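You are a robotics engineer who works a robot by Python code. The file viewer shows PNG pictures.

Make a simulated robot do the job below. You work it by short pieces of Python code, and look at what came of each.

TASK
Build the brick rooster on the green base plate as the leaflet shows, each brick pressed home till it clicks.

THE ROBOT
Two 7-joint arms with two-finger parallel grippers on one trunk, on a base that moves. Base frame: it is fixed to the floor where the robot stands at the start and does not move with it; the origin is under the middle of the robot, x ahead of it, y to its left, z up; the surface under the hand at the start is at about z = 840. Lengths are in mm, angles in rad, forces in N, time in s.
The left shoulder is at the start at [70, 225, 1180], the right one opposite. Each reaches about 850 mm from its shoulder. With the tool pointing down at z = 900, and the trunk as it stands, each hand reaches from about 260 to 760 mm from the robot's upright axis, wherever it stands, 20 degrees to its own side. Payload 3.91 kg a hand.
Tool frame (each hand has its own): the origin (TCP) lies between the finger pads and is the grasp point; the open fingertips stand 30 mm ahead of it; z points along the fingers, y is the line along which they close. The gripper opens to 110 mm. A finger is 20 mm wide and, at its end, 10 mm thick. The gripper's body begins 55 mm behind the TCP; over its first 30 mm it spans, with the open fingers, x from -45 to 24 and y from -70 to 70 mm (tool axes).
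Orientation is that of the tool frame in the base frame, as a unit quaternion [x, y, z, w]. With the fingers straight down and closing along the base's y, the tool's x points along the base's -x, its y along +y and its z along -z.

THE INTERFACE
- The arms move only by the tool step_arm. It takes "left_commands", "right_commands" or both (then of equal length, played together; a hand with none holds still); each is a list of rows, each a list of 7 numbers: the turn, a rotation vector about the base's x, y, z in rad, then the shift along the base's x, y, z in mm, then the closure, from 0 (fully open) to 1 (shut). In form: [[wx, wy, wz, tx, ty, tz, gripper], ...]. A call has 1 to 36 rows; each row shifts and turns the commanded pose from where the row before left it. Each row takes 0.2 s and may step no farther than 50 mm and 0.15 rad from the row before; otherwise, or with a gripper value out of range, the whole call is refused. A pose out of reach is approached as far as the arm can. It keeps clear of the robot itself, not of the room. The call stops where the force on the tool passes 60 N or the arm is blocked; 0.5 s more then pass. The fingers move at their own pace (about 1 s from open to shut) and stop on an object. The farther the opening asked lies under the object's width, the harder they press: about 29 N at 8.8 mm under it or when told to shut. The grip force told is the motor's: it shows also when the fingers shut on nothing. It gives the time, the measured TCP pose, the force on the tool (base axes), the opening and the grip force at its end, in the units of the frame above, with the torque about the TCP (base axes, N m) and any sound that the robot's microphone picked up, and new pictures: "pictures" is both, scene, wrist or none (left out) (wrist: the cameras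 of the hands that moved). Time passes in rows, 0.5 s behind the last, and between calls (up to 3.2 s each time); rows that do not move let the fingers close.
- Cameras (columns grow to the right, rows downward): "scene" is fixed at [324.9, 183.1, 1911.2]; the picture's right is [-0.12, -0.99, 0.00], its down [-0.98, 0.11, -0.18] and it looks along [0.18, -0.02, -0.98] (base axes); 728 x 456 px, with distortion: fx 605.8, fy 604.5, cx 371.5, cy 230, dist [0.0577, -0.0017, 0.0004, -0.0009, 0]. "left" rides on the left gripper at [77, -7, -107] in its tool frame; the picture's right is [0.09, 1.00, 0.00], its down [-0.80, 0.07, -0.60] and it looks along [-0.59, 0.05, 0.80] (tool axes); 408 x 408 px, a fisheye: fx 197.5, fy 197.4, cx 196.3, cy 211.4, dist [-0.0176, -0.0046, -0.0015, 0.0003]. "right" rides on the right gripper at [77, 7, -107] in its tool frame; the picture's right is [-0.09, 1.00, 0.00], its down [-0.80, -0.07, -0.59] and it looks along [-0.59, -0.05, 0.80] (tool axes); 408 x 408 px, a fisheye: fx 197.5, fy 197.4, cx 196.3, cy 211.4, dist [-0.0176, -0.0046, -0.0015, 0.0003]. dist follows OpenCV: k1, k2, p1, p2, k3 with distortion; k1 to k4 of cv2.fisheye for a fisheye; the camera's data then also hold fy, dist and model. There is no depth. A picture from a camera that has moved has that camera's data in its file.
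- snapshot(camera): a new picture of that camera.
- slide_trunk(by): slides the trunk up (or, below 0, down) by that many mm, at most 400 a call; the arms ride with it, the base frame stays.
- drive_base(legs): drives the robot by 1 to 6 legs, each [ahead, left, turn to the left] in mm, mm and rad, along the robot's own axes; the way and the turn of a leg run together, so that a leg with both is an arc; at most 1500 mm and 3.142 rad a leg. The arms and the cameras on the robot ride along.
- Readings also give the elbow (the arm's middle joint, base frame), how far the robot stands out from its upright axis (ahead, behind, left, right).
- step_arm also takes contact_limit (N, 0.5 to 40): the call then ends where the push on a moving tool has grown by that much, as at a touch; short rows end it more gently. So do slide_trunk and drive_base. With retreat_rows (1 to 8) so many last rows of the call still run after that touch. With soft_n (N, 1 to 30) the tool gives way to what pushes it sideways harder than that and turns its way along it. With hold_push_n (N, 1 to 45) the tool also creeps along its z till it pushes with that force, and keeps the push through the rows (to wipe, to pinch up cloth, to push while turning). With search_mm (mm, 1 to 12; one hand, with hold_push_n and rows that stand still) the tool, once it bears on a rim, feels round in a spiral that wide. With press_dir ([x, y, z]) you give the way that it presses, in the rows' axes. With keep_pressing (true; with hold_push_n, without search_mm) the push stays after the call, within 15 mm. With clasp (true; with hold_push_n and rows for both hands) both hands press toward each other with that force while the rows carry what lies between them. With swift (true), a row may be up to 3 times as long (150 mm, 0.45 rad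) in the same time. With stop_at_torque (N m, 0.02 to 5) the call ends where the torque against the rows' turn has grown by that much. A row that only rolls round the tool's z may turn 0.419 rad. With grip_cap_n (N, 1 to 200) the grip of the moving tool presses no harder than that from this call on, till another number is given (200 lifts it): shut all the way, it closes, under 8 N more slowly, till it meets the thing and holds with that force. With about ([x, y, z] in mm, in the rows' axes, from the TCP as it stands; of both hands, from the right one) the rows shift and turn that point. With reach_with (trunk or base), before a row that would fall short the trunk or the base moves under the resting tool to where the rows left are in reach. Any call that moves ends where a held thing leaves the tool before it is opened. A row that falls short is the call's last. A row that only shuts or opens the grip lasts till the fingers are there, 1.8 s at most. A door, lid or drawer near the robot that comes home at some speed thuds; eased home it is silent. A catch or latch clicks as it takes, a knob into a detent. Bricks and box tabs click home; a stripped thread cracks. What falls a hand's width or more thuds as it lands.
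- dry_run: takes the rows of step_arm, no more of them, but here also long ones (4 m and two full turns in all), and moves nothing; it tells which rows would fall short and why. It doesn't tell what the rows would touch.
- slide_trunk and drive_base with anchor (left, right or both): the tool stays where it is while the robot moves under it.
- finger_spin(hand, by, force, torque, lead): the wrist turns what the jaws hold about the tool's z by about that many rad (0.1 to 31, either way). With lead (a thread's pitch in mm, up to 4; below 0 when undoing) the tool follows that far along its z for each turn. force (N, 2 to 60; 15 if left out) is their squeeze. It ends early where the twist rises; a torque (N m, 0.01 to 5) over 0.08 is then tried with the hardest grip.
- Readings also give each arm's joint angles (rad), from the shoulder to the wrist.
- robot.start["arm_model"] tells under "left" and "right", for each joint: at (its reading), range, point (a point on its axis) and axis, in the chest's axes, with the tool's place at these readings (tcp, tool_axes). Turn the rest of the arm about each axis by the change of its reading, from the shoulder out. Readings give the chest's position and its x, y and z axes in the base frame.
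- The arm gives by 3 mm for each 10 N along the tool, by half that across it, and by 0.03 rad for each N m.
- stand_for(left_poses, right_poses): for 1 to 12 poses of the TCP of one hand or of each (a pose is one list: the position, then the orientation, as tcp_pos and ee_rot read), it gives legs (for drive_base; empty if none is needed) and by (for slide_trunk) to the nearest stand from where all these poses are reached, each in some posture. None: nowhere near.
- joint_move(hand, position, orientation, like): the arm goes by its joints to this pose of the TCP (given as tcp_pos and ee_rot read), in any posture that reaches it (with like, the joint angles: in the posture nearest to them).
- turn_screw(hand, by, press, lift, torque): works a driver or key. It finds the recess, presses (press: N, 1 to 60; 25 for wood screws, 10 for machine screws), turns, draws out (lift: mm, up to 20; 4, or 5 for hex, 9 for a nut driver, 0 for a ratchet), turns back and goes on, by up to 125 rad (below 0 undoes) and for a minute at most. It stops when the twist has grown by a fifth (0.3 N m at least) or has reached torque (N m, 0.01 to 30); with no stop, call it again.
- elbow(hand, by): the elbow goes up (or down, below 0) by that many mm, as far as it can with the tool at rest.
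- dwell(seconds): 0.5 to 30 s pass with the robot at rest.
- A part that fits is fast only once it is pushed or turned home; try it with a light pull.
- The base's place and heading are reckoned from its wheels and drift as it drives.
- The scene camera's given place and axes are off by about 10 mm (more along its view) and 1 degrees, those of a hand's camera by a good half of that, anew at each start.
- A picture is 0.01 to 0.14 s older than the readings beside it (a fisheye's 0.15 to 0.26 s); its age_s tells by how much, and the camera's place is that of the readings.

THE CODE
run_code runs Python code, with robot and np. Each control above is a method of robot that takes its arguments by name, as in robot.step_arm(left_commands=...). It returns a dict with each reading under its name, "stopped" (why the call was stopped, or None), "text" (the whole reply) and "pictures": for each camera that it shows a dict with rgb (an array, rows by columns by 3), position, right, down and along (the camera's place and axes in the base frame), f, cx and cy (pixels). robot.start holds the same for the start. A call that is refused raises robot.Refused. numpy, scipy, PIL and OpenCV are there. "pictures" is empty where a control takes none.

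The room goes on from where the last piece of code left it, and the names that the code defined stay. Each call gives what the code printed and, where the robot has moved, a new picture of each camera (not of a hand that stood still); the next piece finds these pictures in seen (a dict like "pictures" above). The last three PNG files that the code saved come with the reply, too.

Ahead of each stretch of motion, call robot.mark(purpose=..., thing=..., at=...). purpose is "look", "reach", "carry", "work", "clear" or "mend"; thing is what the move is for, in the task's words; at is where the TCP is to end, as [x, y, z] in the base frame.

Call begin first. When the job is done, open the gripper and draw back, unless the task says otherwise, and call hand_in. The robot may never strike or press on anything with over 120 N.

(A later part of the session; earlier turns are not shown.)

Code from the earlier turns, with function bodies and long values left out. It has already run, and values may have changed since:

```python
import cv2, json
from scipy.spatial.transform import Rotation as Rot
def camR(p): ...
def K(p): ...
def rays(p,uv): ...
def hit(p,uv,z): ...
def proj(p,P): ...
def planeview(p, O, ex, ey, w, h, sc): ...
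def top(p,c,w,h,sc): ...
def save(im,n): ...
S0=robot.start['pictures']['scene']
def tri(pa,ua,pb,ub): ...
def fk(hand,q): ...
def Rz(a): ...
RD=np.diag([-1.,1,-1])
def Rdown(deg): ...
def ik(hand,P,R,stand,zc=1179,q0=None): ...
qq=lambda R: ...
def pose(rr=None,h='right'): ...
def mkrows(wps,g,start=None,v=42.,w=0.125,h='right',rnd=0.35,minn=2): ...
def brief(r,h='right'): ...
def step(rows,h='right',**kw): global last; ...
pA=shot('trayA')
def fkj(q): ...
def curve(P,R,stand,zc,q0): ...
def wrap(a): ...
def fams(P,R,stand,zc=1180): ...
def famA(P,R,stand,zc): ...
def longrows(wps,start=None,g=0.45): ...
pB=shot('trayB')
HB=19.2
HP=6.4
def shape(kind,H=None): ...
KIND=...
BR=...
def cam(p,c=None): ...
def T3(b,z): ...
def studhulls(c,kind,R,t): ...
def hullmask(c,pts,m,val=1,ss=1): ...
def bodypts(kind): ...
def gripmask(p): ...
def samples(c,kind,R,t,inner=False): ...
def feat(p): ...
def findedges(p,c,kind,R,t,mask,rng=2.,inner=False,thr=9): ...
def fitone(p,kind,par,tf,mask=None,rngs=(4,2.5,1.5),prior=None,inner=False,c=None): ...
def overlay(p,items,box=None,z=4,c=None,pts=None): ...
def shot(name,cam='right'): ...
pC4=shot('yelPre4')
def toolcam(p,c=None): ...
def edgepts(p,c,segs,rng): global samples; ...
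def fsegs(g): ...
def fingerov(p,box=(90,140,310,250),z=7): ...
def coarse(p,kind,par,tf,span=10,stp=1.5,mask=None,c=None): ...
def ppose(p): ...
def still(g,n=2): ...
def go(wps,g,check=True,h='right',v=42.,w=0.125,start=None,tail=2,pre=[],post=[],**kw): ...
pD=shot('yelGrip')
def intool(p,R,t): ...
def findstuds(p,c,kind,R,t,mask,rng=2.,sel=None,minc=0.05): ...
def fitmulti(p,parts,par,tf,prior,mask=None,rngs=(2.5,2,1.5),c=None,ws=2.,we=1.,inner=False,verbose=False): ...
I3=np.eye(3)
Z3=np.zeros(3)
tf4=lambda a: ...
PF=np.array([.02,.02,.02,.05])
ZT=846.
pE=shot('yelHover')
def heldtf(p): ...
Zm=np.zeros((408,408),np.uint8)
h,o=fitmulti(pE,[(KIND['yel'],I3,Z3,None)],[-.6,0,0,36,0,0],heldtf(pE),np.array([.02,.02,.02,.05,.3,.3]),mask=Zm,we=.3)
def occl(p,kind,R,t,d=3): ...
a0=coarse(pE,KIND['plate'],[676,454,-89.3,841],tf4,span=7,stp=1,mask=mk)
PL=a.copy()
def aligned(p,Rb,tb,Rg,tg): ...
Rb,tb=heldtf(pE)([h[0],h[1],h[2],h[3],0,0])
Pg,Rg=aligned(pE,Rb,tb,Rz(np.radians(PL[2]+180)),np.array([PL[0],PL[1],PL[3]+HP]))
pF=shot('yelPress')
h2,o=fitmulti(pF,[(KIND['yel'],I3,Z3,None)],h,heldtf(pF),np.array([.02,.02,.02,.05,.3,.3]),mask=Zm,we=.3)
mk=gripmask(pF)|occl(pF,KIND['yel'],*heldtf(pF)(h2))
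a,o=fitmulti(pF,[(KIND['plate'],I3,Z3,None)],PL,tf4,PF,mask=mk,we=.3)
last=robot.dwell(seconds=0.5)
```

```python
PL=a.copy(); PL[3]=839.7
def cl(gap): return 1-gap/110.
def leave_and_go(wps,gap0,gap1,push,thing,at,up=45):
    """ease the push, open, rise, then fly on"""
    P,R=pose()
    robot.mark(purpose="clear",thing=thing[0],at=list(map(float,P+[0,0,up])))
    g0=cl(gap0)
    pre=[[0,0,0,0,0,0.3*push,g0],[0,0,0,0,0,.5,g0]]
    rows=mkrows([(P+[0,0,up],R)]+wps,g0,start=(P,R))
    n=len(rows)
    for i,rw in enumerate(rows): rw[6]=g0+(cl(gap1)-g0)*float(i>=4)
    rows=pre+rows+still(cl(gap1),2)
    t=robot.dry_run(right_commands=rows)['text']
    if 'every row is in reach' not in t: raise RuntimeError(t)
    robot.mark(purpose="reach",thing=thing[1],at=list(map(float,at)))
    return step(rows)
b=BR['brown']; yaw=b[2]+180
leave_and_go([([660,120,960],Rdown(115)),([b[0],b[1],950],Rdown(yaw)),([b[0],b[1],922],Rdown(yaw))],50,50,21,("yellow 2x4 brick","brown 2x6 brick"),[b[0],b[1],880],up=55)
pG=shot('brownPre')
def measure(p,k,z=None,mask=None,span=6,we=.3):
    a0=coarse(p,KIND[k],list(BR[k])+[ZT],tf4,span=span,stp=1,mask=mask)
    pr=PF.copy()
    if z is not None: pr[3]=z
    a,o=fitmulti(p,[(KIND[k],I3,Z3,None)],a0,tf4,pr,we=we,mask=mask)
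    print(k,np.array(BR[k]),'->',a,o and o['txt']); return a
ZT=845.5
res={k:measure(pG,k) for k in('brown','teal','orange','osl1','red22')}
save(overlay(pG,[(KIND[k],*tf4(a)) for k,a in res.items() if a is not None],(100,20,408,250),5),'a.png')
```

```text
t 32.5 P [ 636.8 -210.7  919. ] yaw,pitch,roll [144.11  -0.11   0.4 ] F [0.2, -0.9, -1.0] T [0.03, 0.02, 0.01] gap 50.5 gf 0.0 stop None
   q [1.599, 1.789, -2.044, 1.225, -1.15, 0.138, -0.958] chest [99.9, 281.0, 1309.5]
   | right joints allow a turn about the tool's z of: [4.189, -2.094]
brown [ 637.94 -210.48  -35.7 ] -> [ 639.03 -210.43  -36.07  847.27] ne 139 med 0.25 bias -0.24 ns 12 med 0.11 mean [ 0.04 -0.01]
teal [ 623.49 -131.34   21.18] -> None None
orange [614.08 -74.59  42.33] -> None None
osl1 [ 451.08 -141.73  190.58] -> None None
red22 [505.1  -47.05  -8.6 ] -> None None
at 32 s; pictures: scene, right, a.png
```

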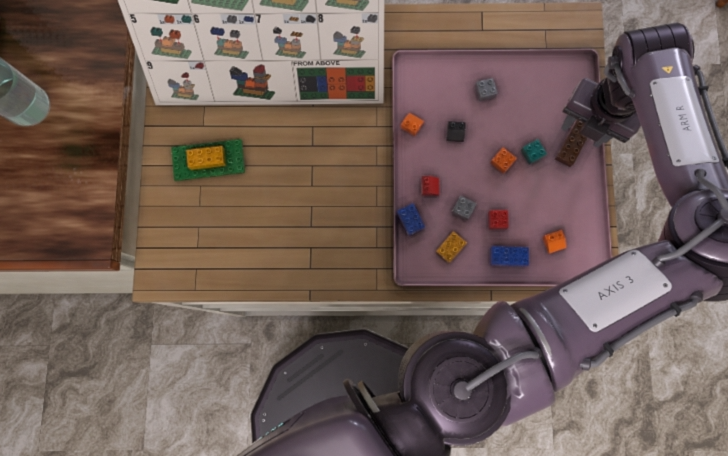

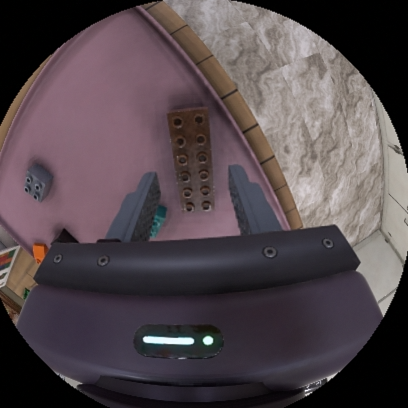

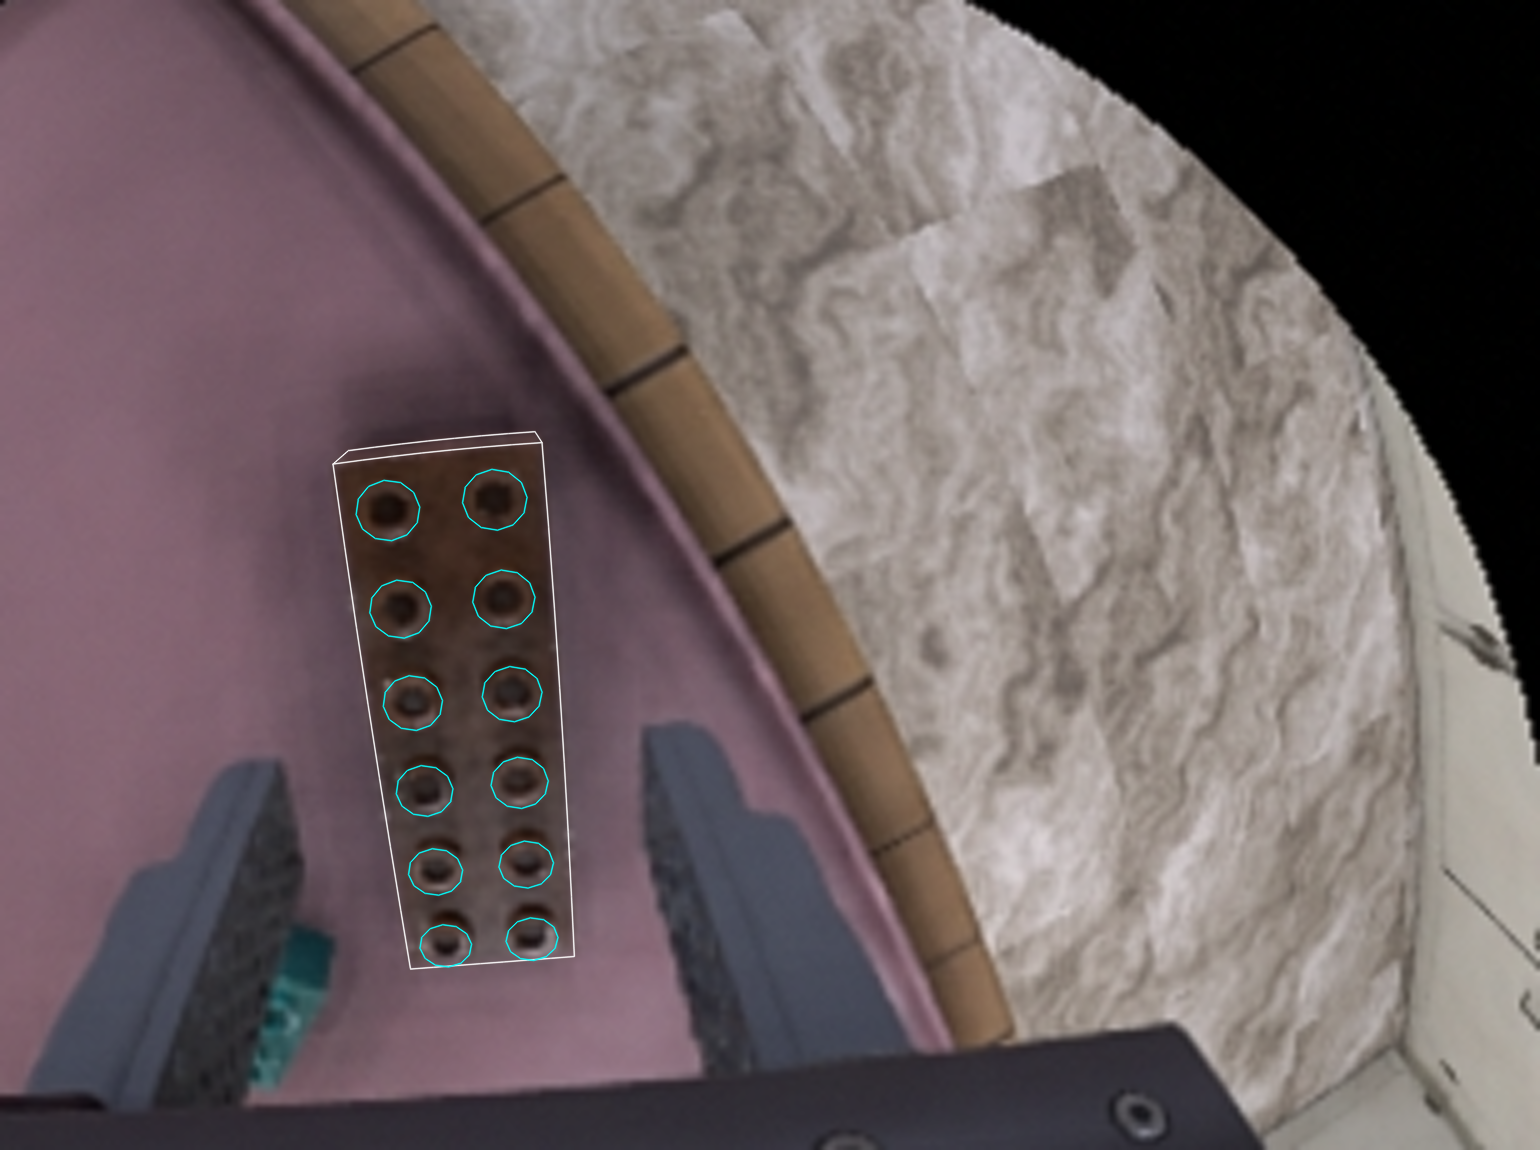

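```python
Sn=seen['scene']
def platescene(S,init=None):
    a0=init if init is not None else [682,440,-89,840]
    a,ob,md=fitone(S,KIND['plate'],a0,tf4,prior=np.array([.02,.02,.02,2]),rngs=(3,2,1.5)); return a
PS0=platescene(S0); print('plate in scene, start/now',PS0,platescene(Sn))
a=res['brown']; yaw=a[2]+180
go([([a[0],a[1],a[3]+34],Rdown(yaw))],cl(50),start=ppose(pG),v=18,tail=0,post=still(1,2))
pH=shot('brownGrip')
PH=np.array([.02,.02,.02,.05,.3,.3])
def held(p,k,h0,we=.3):
    h,o=fitmulti(p,[(KIND[k],I3,Z3,None)],h0,heldtf(p),PH,mask=bodymask,we=we,rngs=(3,2,1.5)); print('held',h,o['txt']); return h
yy,xx=np.mgrid[:408,:408]; bodymask=(yy>240-xx*0.055).astype(np.uint8)
h=held(pH,'brown',[0,0,0,34,0,0])
assert 27<last['right_finger_gap']<33
robot.mark(purpose="carry",thing="brown 2x6 brick",at=[PL[0],PL[1],PL[3]+HP+HB+34])
P,R=ppose(pH); zt=PL[3]+HP+HB+h[3]
go([(P+[0,0,62],R),([660,120,955],Rdown(115)),([PL[0],PL[1],zt+50],Rdown(PL[2]+180)),([PL[0],PL[1],zt+18],Rdown(PL[2]+180))],1,start=(P,R))
pI=shot('brownHover')
h=held(pI,'brown',h)
MODEL=[(KIND['plate'],I3,Z3),(KIND['yel'],I3,np.array([0,0,HP]))]
def modelfit(p,heldk,h,we=.3,a0=None,span=4,prior=PF,rngs=(2.5,2,1.5)):
    c=cam(p); gm=gripmask(p)
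    if heldk: gm=gm|occl(p,KIND[heldk],*heldtf(p)(h))
    a0=np.array(PL if a0 is None else a0); best=None
    R,t=tf4(a0); parts=[]
    ms=[occl(p,k,R@Rl,R@tl+t,2) for k,Rl,tl in MODEL]
    oc=(c['position']-t)@R
    bx=[]
    for k,Rl,tl in MODEL:
        V=shape(k)[0]@Rl.T+tl; bx.append((V.min(0),V.max(0)))
    def front(j,i):   # may j hide i?
        for ax in(2,0,1):
            if bx[j][0][ax]>=bx[i][1][ax]-.5: return oc[ax]>bx[j][0][ax]
            if bx[j][1][ax]<=bx[i][0][ax]+.5: return oc[ax]<bx[j][1][ax]
        return True
    for i,(k,Rl,tl) in enumerate(MODEL):
        m=np.zeros((408,408),np.uint8)
        for j in range(len(MODEL)):
            if j!=i and front(j,i): m|=ms[j]
        parts.append((k,Rl,tl,m))
    a,o=fitmulti(p,parts,a0,tf4,prior,mask=gm,we=we,rngs=rngs); print('model',a,o['txt']); return a,o
def show(p,heldk,h,a,o,box=(110,40,290,250),z=6,name='a.png',only=None):
    R,t=tf4(a); it=[(k,R@Rl,R@tl+t) for k,Rl,tl in (MODEL if only is None else [MODEL[i] for i in only])]
    if heldk: it.append((KIND[heldk],*heldtf(p)(h)))
    x0,y0,x1,y1=box; raw=cv2.resize(p['rgb'][y0:y1,x0:x1],None,fx=z,fy=z,interpolation=cv2.INTER_CUBIC)
    im=np.concatenate([overlay(p,it,box,z,pts=np.r_[o['UE'],o['US']]),raw],1)
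    save((255*(im/255.)**.75).astype(np.uint8),name)
a,o=modelfit(pI,'brown',h); print(heldtf(pI)(h)[1]); show(pI,'brown',h,a,o,z=4)
```

```text
plate in scene, start/now [676.3  437.42 -94.71 839.99] [682.91 436.74 -88.68 839.98]
t 34.7 P [ 638.4 -209.9  881.3] yaw,pitch,roll [144.11   0.     0.  ] F [-0.4, 0.4, 1.1] T [0.03, 0.0, -0.02] gap 30.7 gf 29.0 stop None
   q [1.552, 1.714, -2.183, 1.185, -0.972, 0.227, -0.885] chest [100.3, 281.1, 1309.5]
   | right joints allow a turn about the tool's z of: [4.363, -2.094]
held [ 0.31  0.24 -0.45 35.2   0.17  0.42] ne 74 med 0.49 bias -0.28 ns 10 med 0.08 mean [ 0.02 -0.01]
t 40.3 P [676.8 455.8 917.8] yaw,pitch,roll [90.81  0.   -0.32] F [0.5, 0.3, 0.0] T [0.02, 0.02, 0.0] gap 30.7 gf 28.5 stop None
   q [1.504, 0.29, -1.948, 1.025, -1.19, 0.14, 1.283] chest [100.4, 285.6, 1309.9]
   | right joints allow a turn about the tool's z of: [1.92, -4.712]
held [-0.03 -0.03 -0.32 35.41 -0.14 -0.75] ne 167 med 0.33 bias -0.18 ns 10 med 0.15 mean [-0.08 -0.04]
model [674.6  454.94 -89.04 839.63] ne 52 med 0.16 bias 0.02 ns 0 med 0.00 mean 
[678.76 454.8  881.47]
at 40 s; pictures: scene, right, a.png
```

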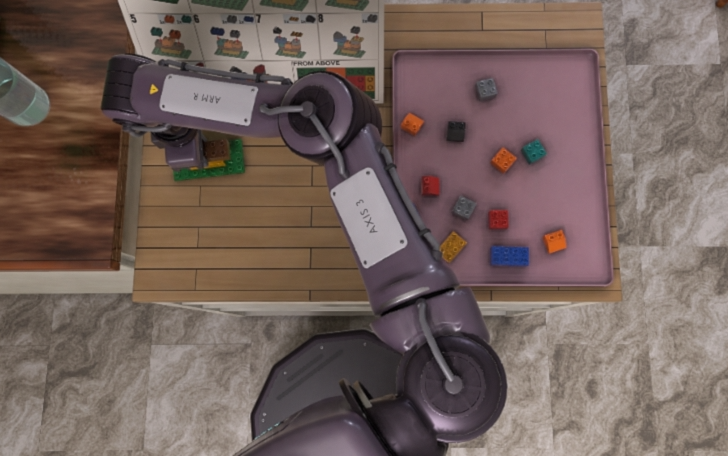

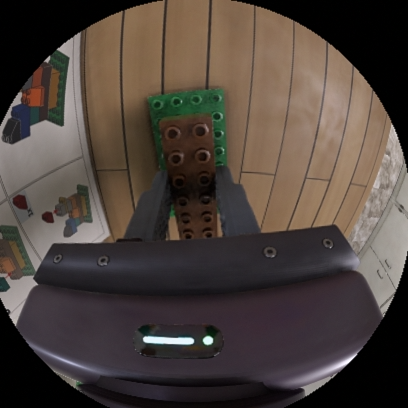

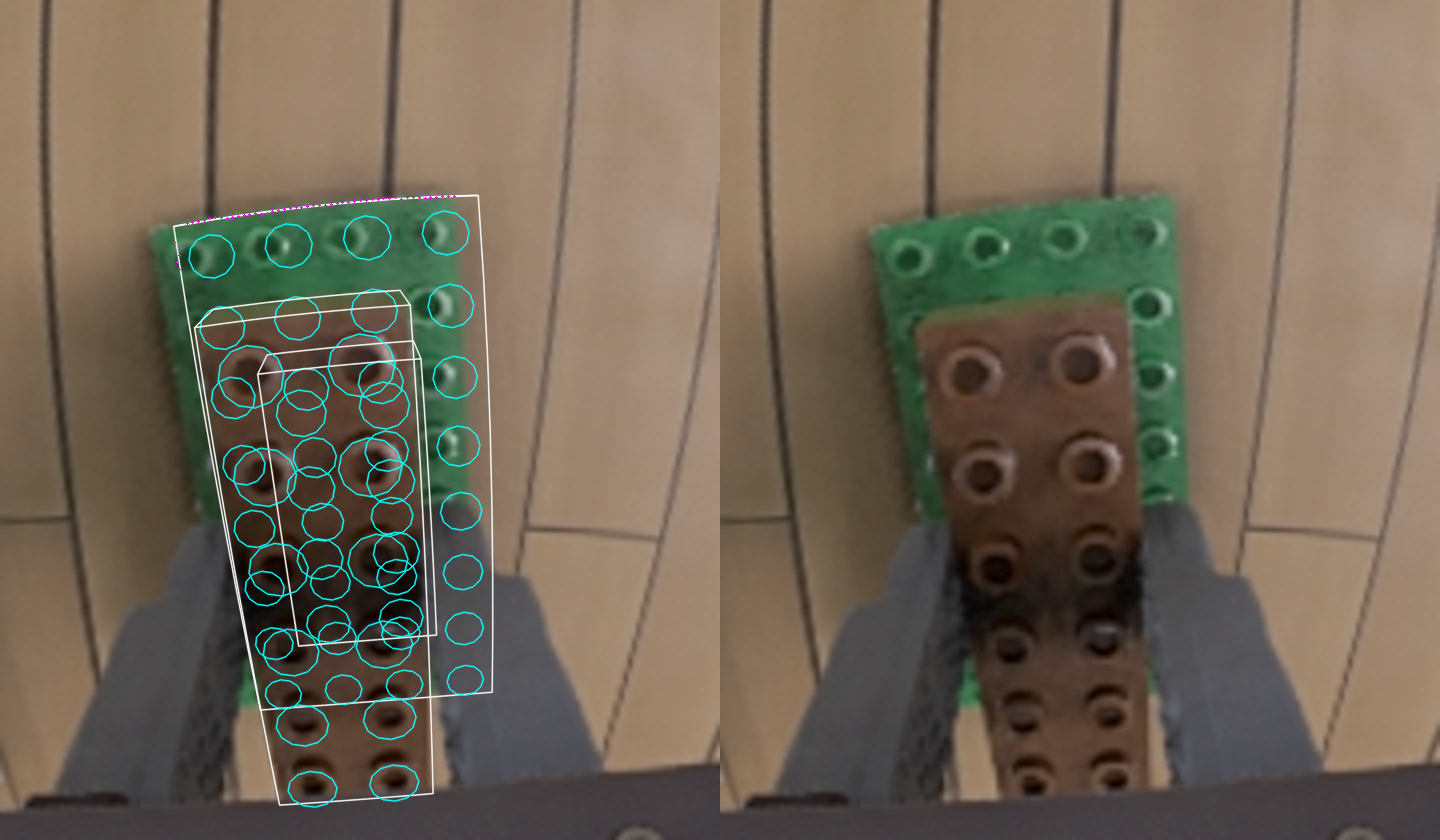

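```python
def platescene(S):
    a0=coarse(S,KIND['plate'],[682,440,-89,840],tf4,span=8,stp=1)
    a,ob,md=fitone(S,KIND['plate'],a0,tf4,prior=np.array([.02,.02,.02,2]),rngs=(2,1.5,1.2)); return a,md
print(platescene(S0),platescene(Sn))
def locate(p,heldk,h,span=6,**kw):
    gm=gripmask(p)
    if heldk: gm=gm|occl(p,KIND[heldk],*heldtf(p)(h))
    R,t=tf4(PL)
    for k,Rl,tl in MODEL[1:]: gm=gm|occl(p,k,R@Rl,R@tl+t,2)
    a0=coarse(p,KIND['plate'],PL,tf4,span=span,stp=1,mask=gm)
    a,o=modelfit(p,heldk,h,a0=a0,**kw)
    return modelfit(p,heldk,h,a0=a,rngs=(2,1.5),**kw)
a,o=locate(pI,'brown',h); print(heldtf(pI)(h)[1],ppose(pI)[0]); show(pI,'brown',h,a,o,z=4)
```

```text
(array([690.94, 435.67, -89.72, 839.96]), 0.19930280458355415) (array([699.93, 443.38, -89.69, 818.02]), 0.10564532042288788)
model [679.88 454.89 -89.57 839.22] ne 127 med 0.29 bias -0.19 ns 4 med 0.16 mean [-0.21  0.07]
model [679.88 454.89 -89.57 839.21] ne 127 med 0.29 bias -0.19 ns 4 med 0.16 mean [-0.21  0.07]
[678.76 454.8  881.47] [678.54 454.74 916.88]
at 40 s; pictures: a.png
```

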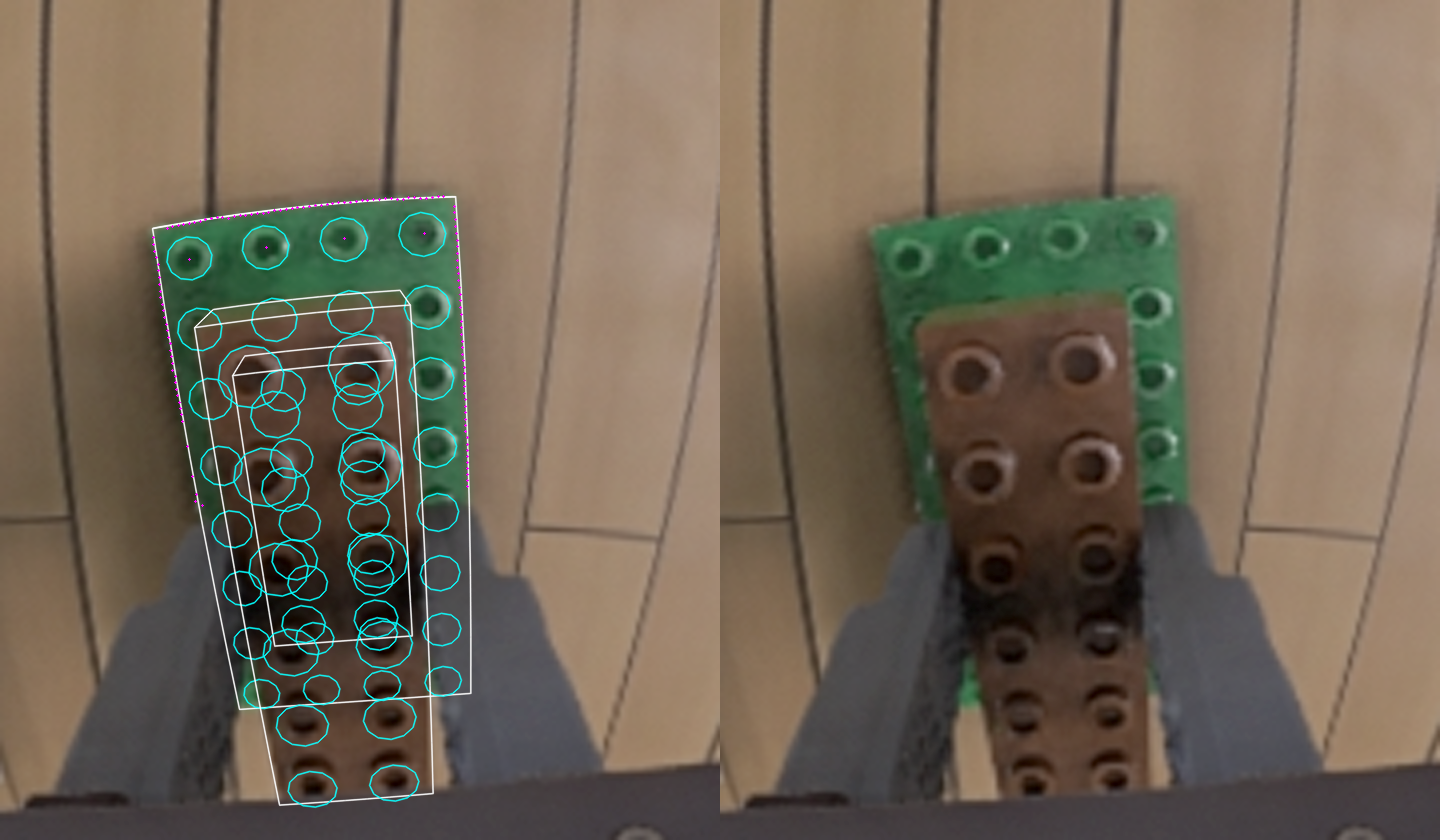

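```python
def target(a,loc,lyaw):
    R,t=tf4(a); return R@Rz(np.radians(lyaw)), R@np.array(loc,float)+t
def seat(p,k,h,a,loc,lyaw,thing,push=22,nrows=7,gap=6.5,via=None):
    """lyaw: yaw of the held brick's frame in the plate's frame"""
    Rb,tb=heldtf(p)([h[0],h[1],h[2],h[3],0,0])
    Pg,Rg=aligned(p,Rb,tb,*target(a,loc,lyaw)); P,R=ppose(p)
    print('shift',Pg-P,'turn',np.degrees(Rot.from_matrix(Rg@R.T).as_rotvec()))
    assert np.linalg.norm((Pg-P)[:2])<8 and Rot.from_matrix(Rg@R.T).magnitude()<.1
    go(([] if via is None else [(Pg+via,Rg)])+[(Pg+[0,0,gap],Rg)],1,start=(P,R),v=9,tail=1)
    assert np.linalg.norm(last['right_ft_force'])<6
    robot.mark(purpose="work",thing=thing,at=list(map(float,Pg)))
    step(still(1,nrows),hold_push_n=push)
    return Pg
def verify(k,h,a,loc,lyaw,**kw):
    q=shot(k+'Press'); h2=held(q,k,h)
    global PL
    PL=np.array(a); a2,o=locate(q,k,h2,span=3)
    Rb,tb=heldtf(q)(h2); R,t=tf4(a2)
    print('brick in plate frame, minus target:',(tb-t)@R-loc,Rot.from_matrix((R@Rz(np.radians(lyaw))).T@Rb).as_euler('ZYX',degrees=True))
    show(q,k,h2,a2,o,**kw); return q,h2,a2
loc=[0,0,HP+HB]
seat(pI,'brown',h,a,loc,180,"brown 2x6 brick")
q,h2,a2=verify('brown',h,a,loc,180,z=4,only=[0])
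```

```text
shift [  1.31   0.11 -16.66] turn [-0.03  0.31 -0.01]
t 41.1 P [677.5 454.2 906.5] yaw,pitch,roll [90.97 -0.16  0.16] F [0.8, 0.0, 0.1] T [-0.02, 0.01, 0.03] gap 30.7 gf 28.8 stop None
   q [1.485, 0.276, -1.953, 0.99, -1.18, 0.148, 1.267] chest [100.4, 285.8, 1309.9]
   | right joints allow a turn about the tool's z of: [1.92, -4.538]
t 42.7 P [679.2 454.  905.6] yaw,pitch,roll [90.89 -0.16 -0.16] F [-2.7, -3.8, 21.0] T [-0.12, -0.05, -0.03] gap 30.7 gf 28.7 stop None
   q [1.475, 0.262, -1.955, 0.956, -1.175, 0.154, 1.253] chest [97.1, 283.5, 1310.0]
   | right joints allow a turn about the tool's z of: [2.094, -4.538]
held [ 0.03 -0.18 -0.38 35.29 -0.12 -1.13] ne 165 med 0.30 bias -0.15 ns 10 med 0.15 mean [-0.09 -0.05]
model [679.11 456.22 -89.4  838.68] ne 114 med 0.31 bias -0.24 ns 4 med 0.16 mean [-0.12  0.08]
model [679.11 456.22 -89.4  838.68] ne 114 med 0.31 bias -0.24 ns 4 med 0.16 mean [-0.12  0.08]
brick in plate frame, minus target: [1.62 0.36 5.34] [-0.27 -0.27 -1.28]
at 43 s; pictures: scene, right, a.png
```

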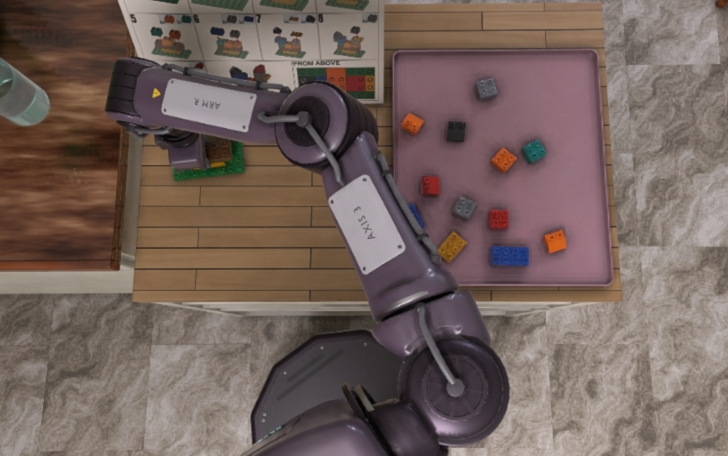

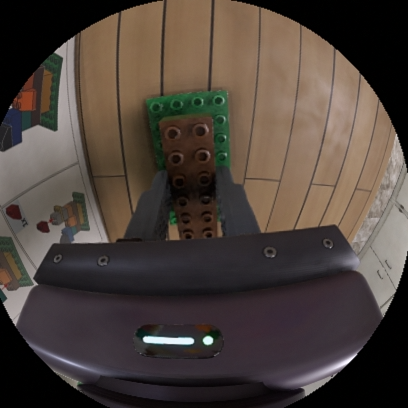

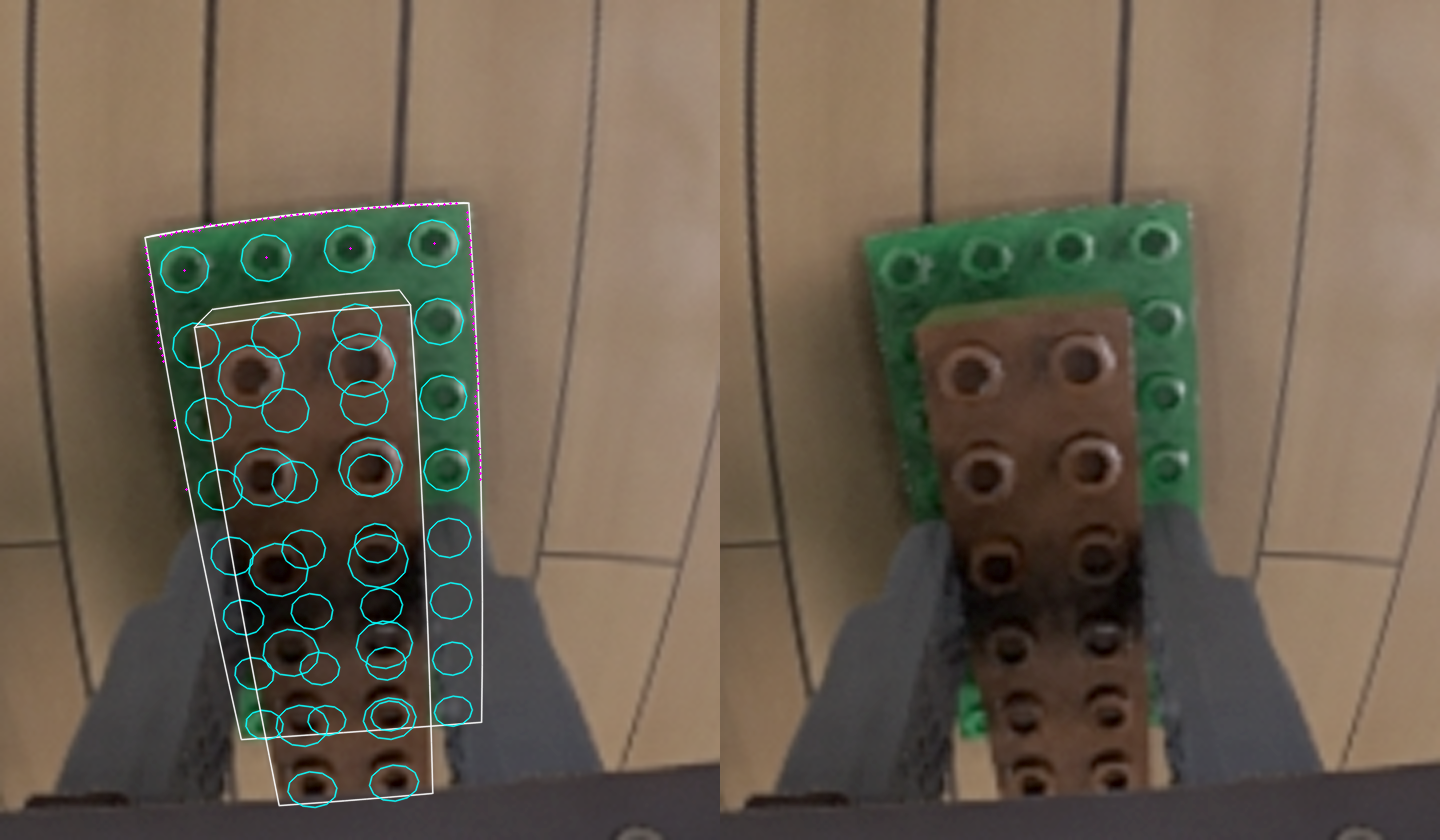

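```python
robot.mark(purpose="mend",thing="brown 2x6 brick",at=[679,455.6,906])
step([[0,0,0,0,0,7,1],[0,0,0,-.3,1.5,3.5,1]]+still(1,2))
q,h2,a2=verify('brown',h2,a2,loc,180,z=4,only=[0])
```

```text
t 43.6 P [677.1 455.3 906. ] yaw,pitch,roll [90.81 -0.24  0.24] F [-0.6, -0.3, -0.3] T [-0.02, -0.04, 0.01] gap 30.7 gf 29.0 stop None
   q [1.478, 0.271, -1.948, 0.979, -1.182, 0.145, 1.262] chest [102.0, 285.8, 1311.0]
   | right joints allow a turn about the tool's z of: [1.92, -4.538]
held [ 0.01 -0.24 -0.36 35.3  -0.14 -1.27] ne 165 med 0.27 bias -0.17 ns 10 med 0.15 mean [-0.08 -0.05]
model [678.88 457.56 -89.64 839.02] ne 121 med 0.29 bias -0.19 ns 4 med 0.21 mean [-0.16  0.05]
model [678.88 457.56 -89.64 839.02] ne 121 med 0.29 bias -0.19 ns 4 med 0.21 mean [-0.16  0.05]
brick in plate frame, minus target: [ 1.12 -0.47  5.25] [ 0.1  -0.2  -1.11]
at 44 s; pictures: scene, a.png
```

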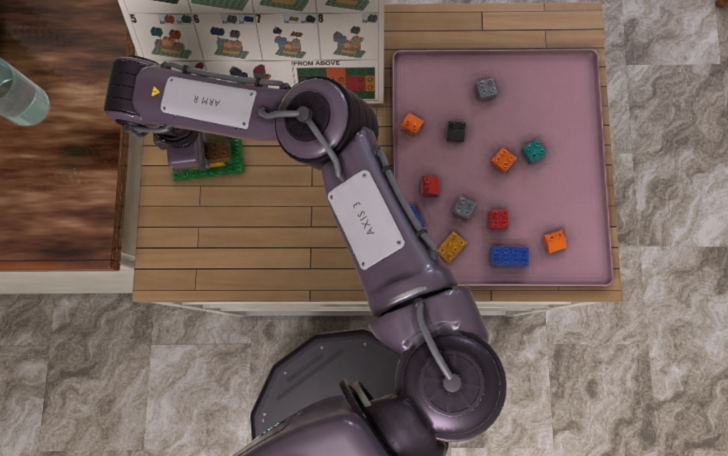

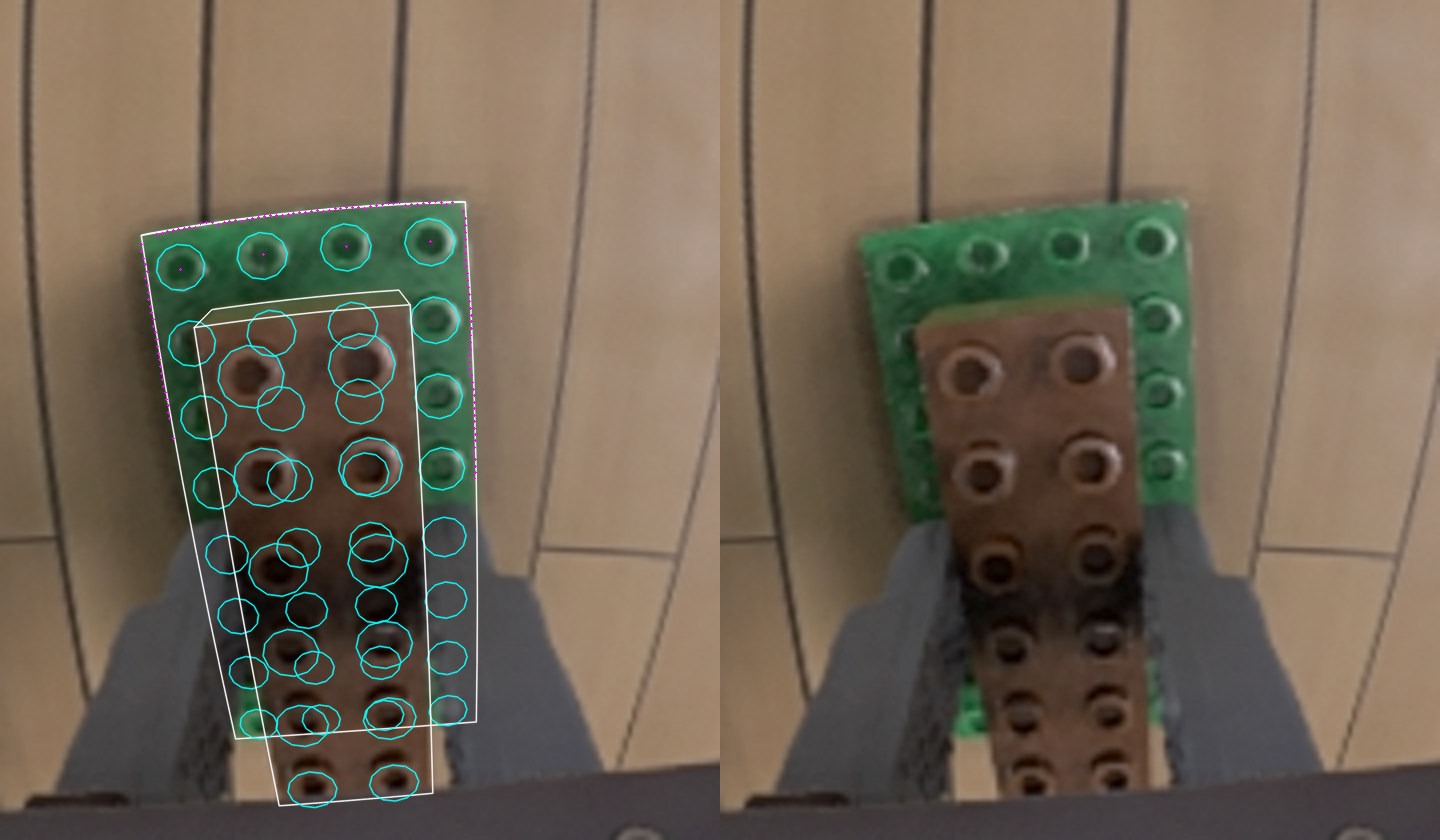

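```python
PH=np.array([.02,.02,.02,.05,1.,8.])
def rel(q,k,h0,a0,loc,lyaw,model=None,we=.3):
    global MODEL,PL
    old=MODEL; oldPL=PL
    if model is not None: MODEL=model
    try:
        h=held(q,k,list(h0[:4])+[0,0],we=we); PL=np.array(a0); a,o=locate(q,k,h,span=2,we=we)
    finally: MODEL=old; PL=oldPL
    Rb,tb=heldtf(q)(h); R,t=tf4(a); print('   ==',(tb-t)@R-loc,Rot.from_matrix((R@Rz(np.radians(lyaw))).T@Rb).as_euler('ZYX',degrees=True))
for we in (.3,1.):
    rel(pF,'yel',[-.28,-.15,-.27,35.9],[676.62,455.06,-89.3,839.18],[0,0,HP],180,MODEL[:1],we)
    rel(q,'brown',h2,a2,loc,180,None,we)
```

```text
held [-0.19  0.21 -0.21 35.83 -0.3  -0.01] ne 159 med 0.17 bias -0.03 ns 8 med 0.15 mean [-0.01 -0.1 ]
model [676.62 455.06 -89.3  839.18] ne 147 med 0.25 bias -0.21 ns 9 med 0.13 mean [-0.09  0.03]
model [676.62 455.06 -89.3  839.18] ne 147 med 0.25 bias -0.21 ns 9 med 0.13 mean [-0.09  0.03]
   == [-0.05  0.09  0.08] [ 0.12 -0.14 -0.05]
held [ 0.05  0.25 -0.31 35.26 -0.08 -0.01] ne 160 med 0.31 bias -0.11 ns 10 med 0.16 mean [-0.12 -0.03]
model [678.88 457.56 -89.64 839.02] ne 121 med 0.29 bias -0.19 ns 4 med 0.21 mean [-0.16  0.05]
model [678.88 457.56 -89.64 839.02] ne 121 med 0.29 bias -0.19 ns 4 med 0.21 mean [-0.16  0.05]
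   == [ 1.16 -0.96  5.29] [ 0.15 -0.14  0.16]
held [-0.21  0.16 -0.33 35.86 -0.26 -0.01] ne 159 med 0.15 bias -0.01 ns 8 med 0.19 mean [-0.07 -0.06]
model [676.89 455.16 -89.36 838.52] ne 147 med 0.20 bias -0.02 ns 9 med 0.23 mean [-0.39  0.06]
model [676.88 455.16 -89.36 838.51] ne 147 med 0.20 bias -0.03 ns 9 med 0.22 mean [-0.38  0.06]
   == [ 0.03 -0.13  0.72] [ 0.06 -0.1  -0.05]
held [ 0.06  0.14 -0.35 35.57  0.21 -0.01] ne 162 med 0.25 bias -0.09 ns 10 med 0.21 mean [-0.26 -0.07]
model [679.02 457.73 -89.52 839.05] ne 122 med 0.12 bias -0.00 ns 4 med 0.40 mean [-0.48  0.29]
model [679.02 457.73 -89.51 839.05] ne 122 med 0.12 bias -0.00 ns 4 med 0.40 mean [-0.48  0.29]
   == [ 1.34 -0.99  4.95] [-0.02  0.14  0.16]
at 44 s; pictures: none, as the robot has not moved
```

```python
step([[0,0,0,.7,1.2,.5,1]]+still(1,2))
q,h2,a2=verify('brown',list(h2[:4])+[0,0],a2,loc,180,z=4,only=[0])
Rb,tb=heldtf(q)(h2); R_,t_=tf4(a2); er=(tb-t_)@R_-loc
if np.hypot(*er[:2])<0.9:
    robot.mark(purpose="work",thing="brown 2x6 brick",at=[679,457,900])
    step(still(1,5),hold_push_n=22,search_mm=3)
    q,h2,a2=verify('brown',h2,a2,loc,180,z=4,only=[0])
```

```text
t 44.3 P [677.3 457.9 906.9] yaw,pitch,roll [90.81 -0.08  0.24] F [-0.3, 0.6, -0.1] T [0.01, 0.01, 0.0] gap 30.7 gf 28.6 stop None
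   q [1.48, 0.265, -1.948, 0.97, -1.183, 0.15, 1.258] chest [102.0, 285.9, 1311.1]
   | right joints allow a turn about the tool's z of: [1.92, -4.538]
held [ 0.02  0.25 -0.36 35.27 -0.11 -0.01] ne 164 med 0.25 bias -0.13 ns 10 med 0.16 mean [-0.12 -0.03]
model [678.58 456.35 -89.82 838.53] ne 124 med 0.34 bias -0.17 ns 4 med 0.11 mean [-0.16  0.05]
model [678.58 456.35 -89.81 838.52] ne 124 med 0.33 bias -0.17 ns 4 med 0.11 mean [-0.16  0.05]
brick in plate frame, minus target: [-0.23 -0.46  7.  ] [ 0.2  -0.04  0.21]
t 61.3 P [678.1 460.6 904.8] yaw,pitch,roll [90.97  0.08 -0.08] F [-1.1, -2.0, 9.0] T [0.02, 0.03, -0.06] gap 30.7 gf 29.3 stop None
   q [1.45, 0.248, -1.906, 0.927, -1.206, 0.119, 1.225] chest [100.6, 285.4, 1310.7]
   | right joints allow a turn about the tool's z of: [2.094, -4.538]
   | the right tool went since the first touch: [-0.4, 3.3, -0.5]
held [ 0.03  0.26 -0.3  35.23 -0.13 -0.01] ne 162 med 0.29 bias -0.08 ns 10 med 0.17 mean [-0.12 -0.02]
model [677.85 459.75 -89.53 839.2 ] ne 130 med 0.28 bias -0.15 ns 4 med 0.20 mean [-0.2   0.04]
model [677.85 459.75 -89.53 839.2 ] ne 130 med 0.27 bias -0.15 ns 4 med 0.20 mean [-0.2   0.04]
brick in plate frame, minus target: [-0.16 -0.29  3.87] [ 0.09 -0.06  0.04]
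at 61 s; pictures: scene, right, a.png
```

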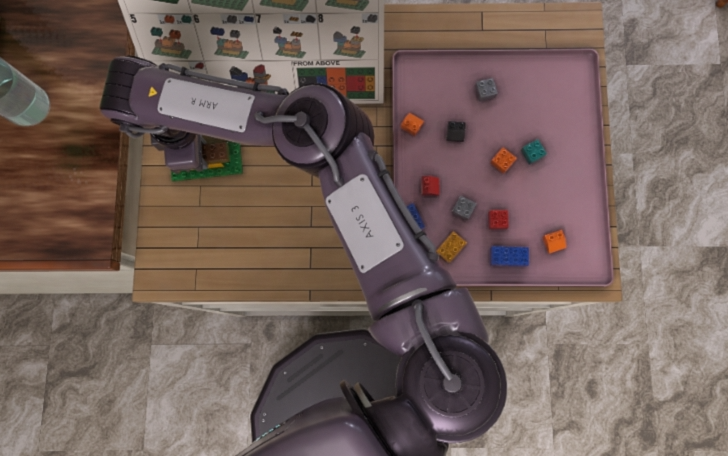

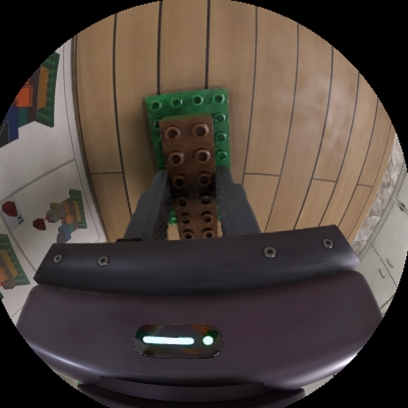

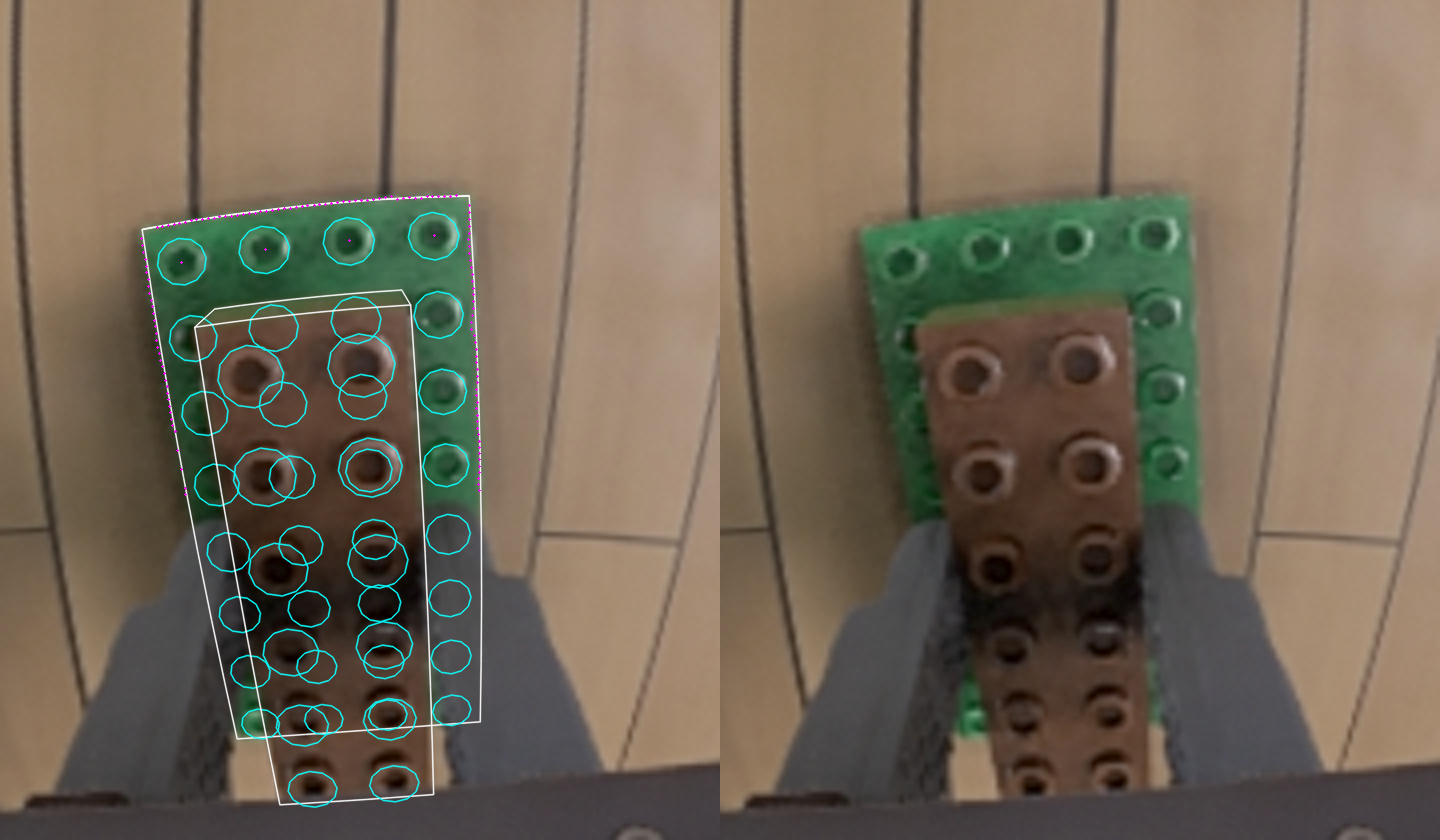

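```python
robot.mark(purpose="work",thing="brown 2x6 brick",at=[678,460,900])
step(still(1,6),hold_push_n=24)
q,h2,a2=verify('brown',h2,a2,loc,180,z=4,only=[0])
```

```text
t 62.8 P [678.2 460.1 901.2] yaw,pitch,roll [90.97  0.16 -0.16] F [-1.3, -4.2, 24.3] T [-0.02, 0.08, 0.02] gap 30.7 gf 29.1 stop None
   q [1.442, 0.236, -1.909, 0.901, -1.201, 0.122, 1.215] chest [97.2, 284.7, 1309.2]
   | right joints allow a turn about the tool's z of: [2.094, -4.538]
   | heard: click
held [ 0.03  0.24 -0.36 35.24 -0.17 -0.02] ne 162 med 0.30 bias -0.05 ns 10 med 0.18 mean [-0.11 -0.02]
model [679.13 460.16 -89.56 838.83] ne 123 med 0.38 bias -0.17 ns 4 med 0.16 mean [-0.19  0.05]
model [679.13 460.16 -89.56 838.83] ne 123 med 0.38 bias -0.17 ns 4 med 0.16 mean [-0.19  0.05]
brick in plate frame, minus target: [-0.24 -0.33  1.25] [ 0.14 -0.02 -0.18]
at 63 s; pictures: scene, a.png
```

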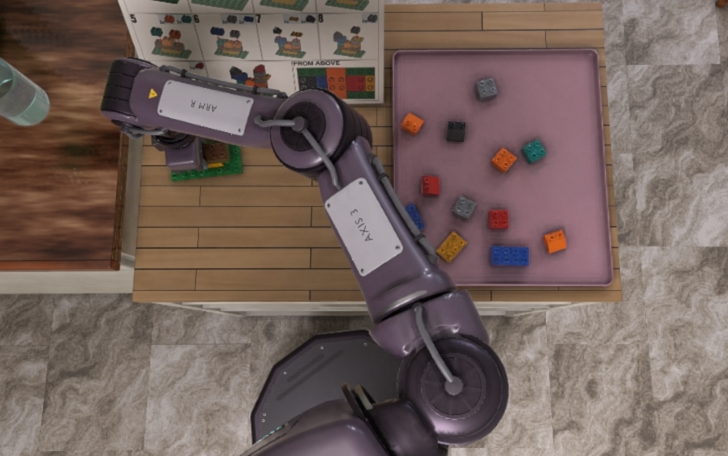

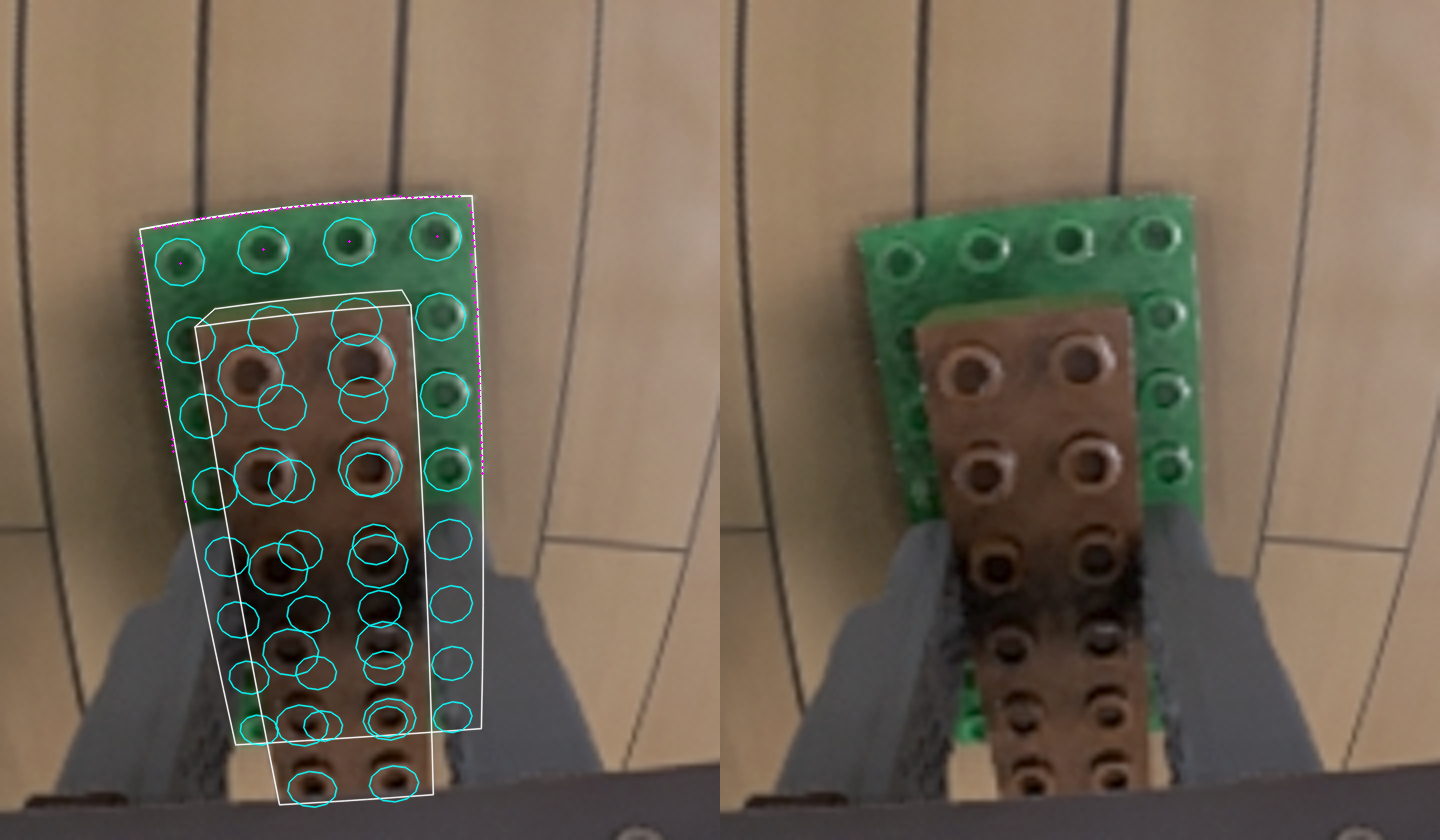

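```python
PL=np.array([678.6,460.1,-89.55,839.3]); MODEL.append((KIND['brown'],I3,np.array([0,0,HP+HB])))
pBc=dict(pB); pBc['position']=pB['position']+[0.7,4.5,0]
ims=[]
for zz in (856,864):
    row=[]
    for q_ in (pA,pBc,pC4):
        c=cam(q_); im=top(c,[680,85,zz],100,130,4.6); im=(255*(im/255.)**.7).astype(np.uint8).copy()
        for yv in range(40,140,10): cv2.line(im,(int((135-yv)*4.6),0),(int((135-yv)*4.6),12 if yv!=100 else 30),(255,255,0),1)
        row.append(im)
    ims.append(np.concatenate(row,1))
save(np.concatenate(ims,0),'a.png')
```

```text
at 63 s; pictures: a.png
```

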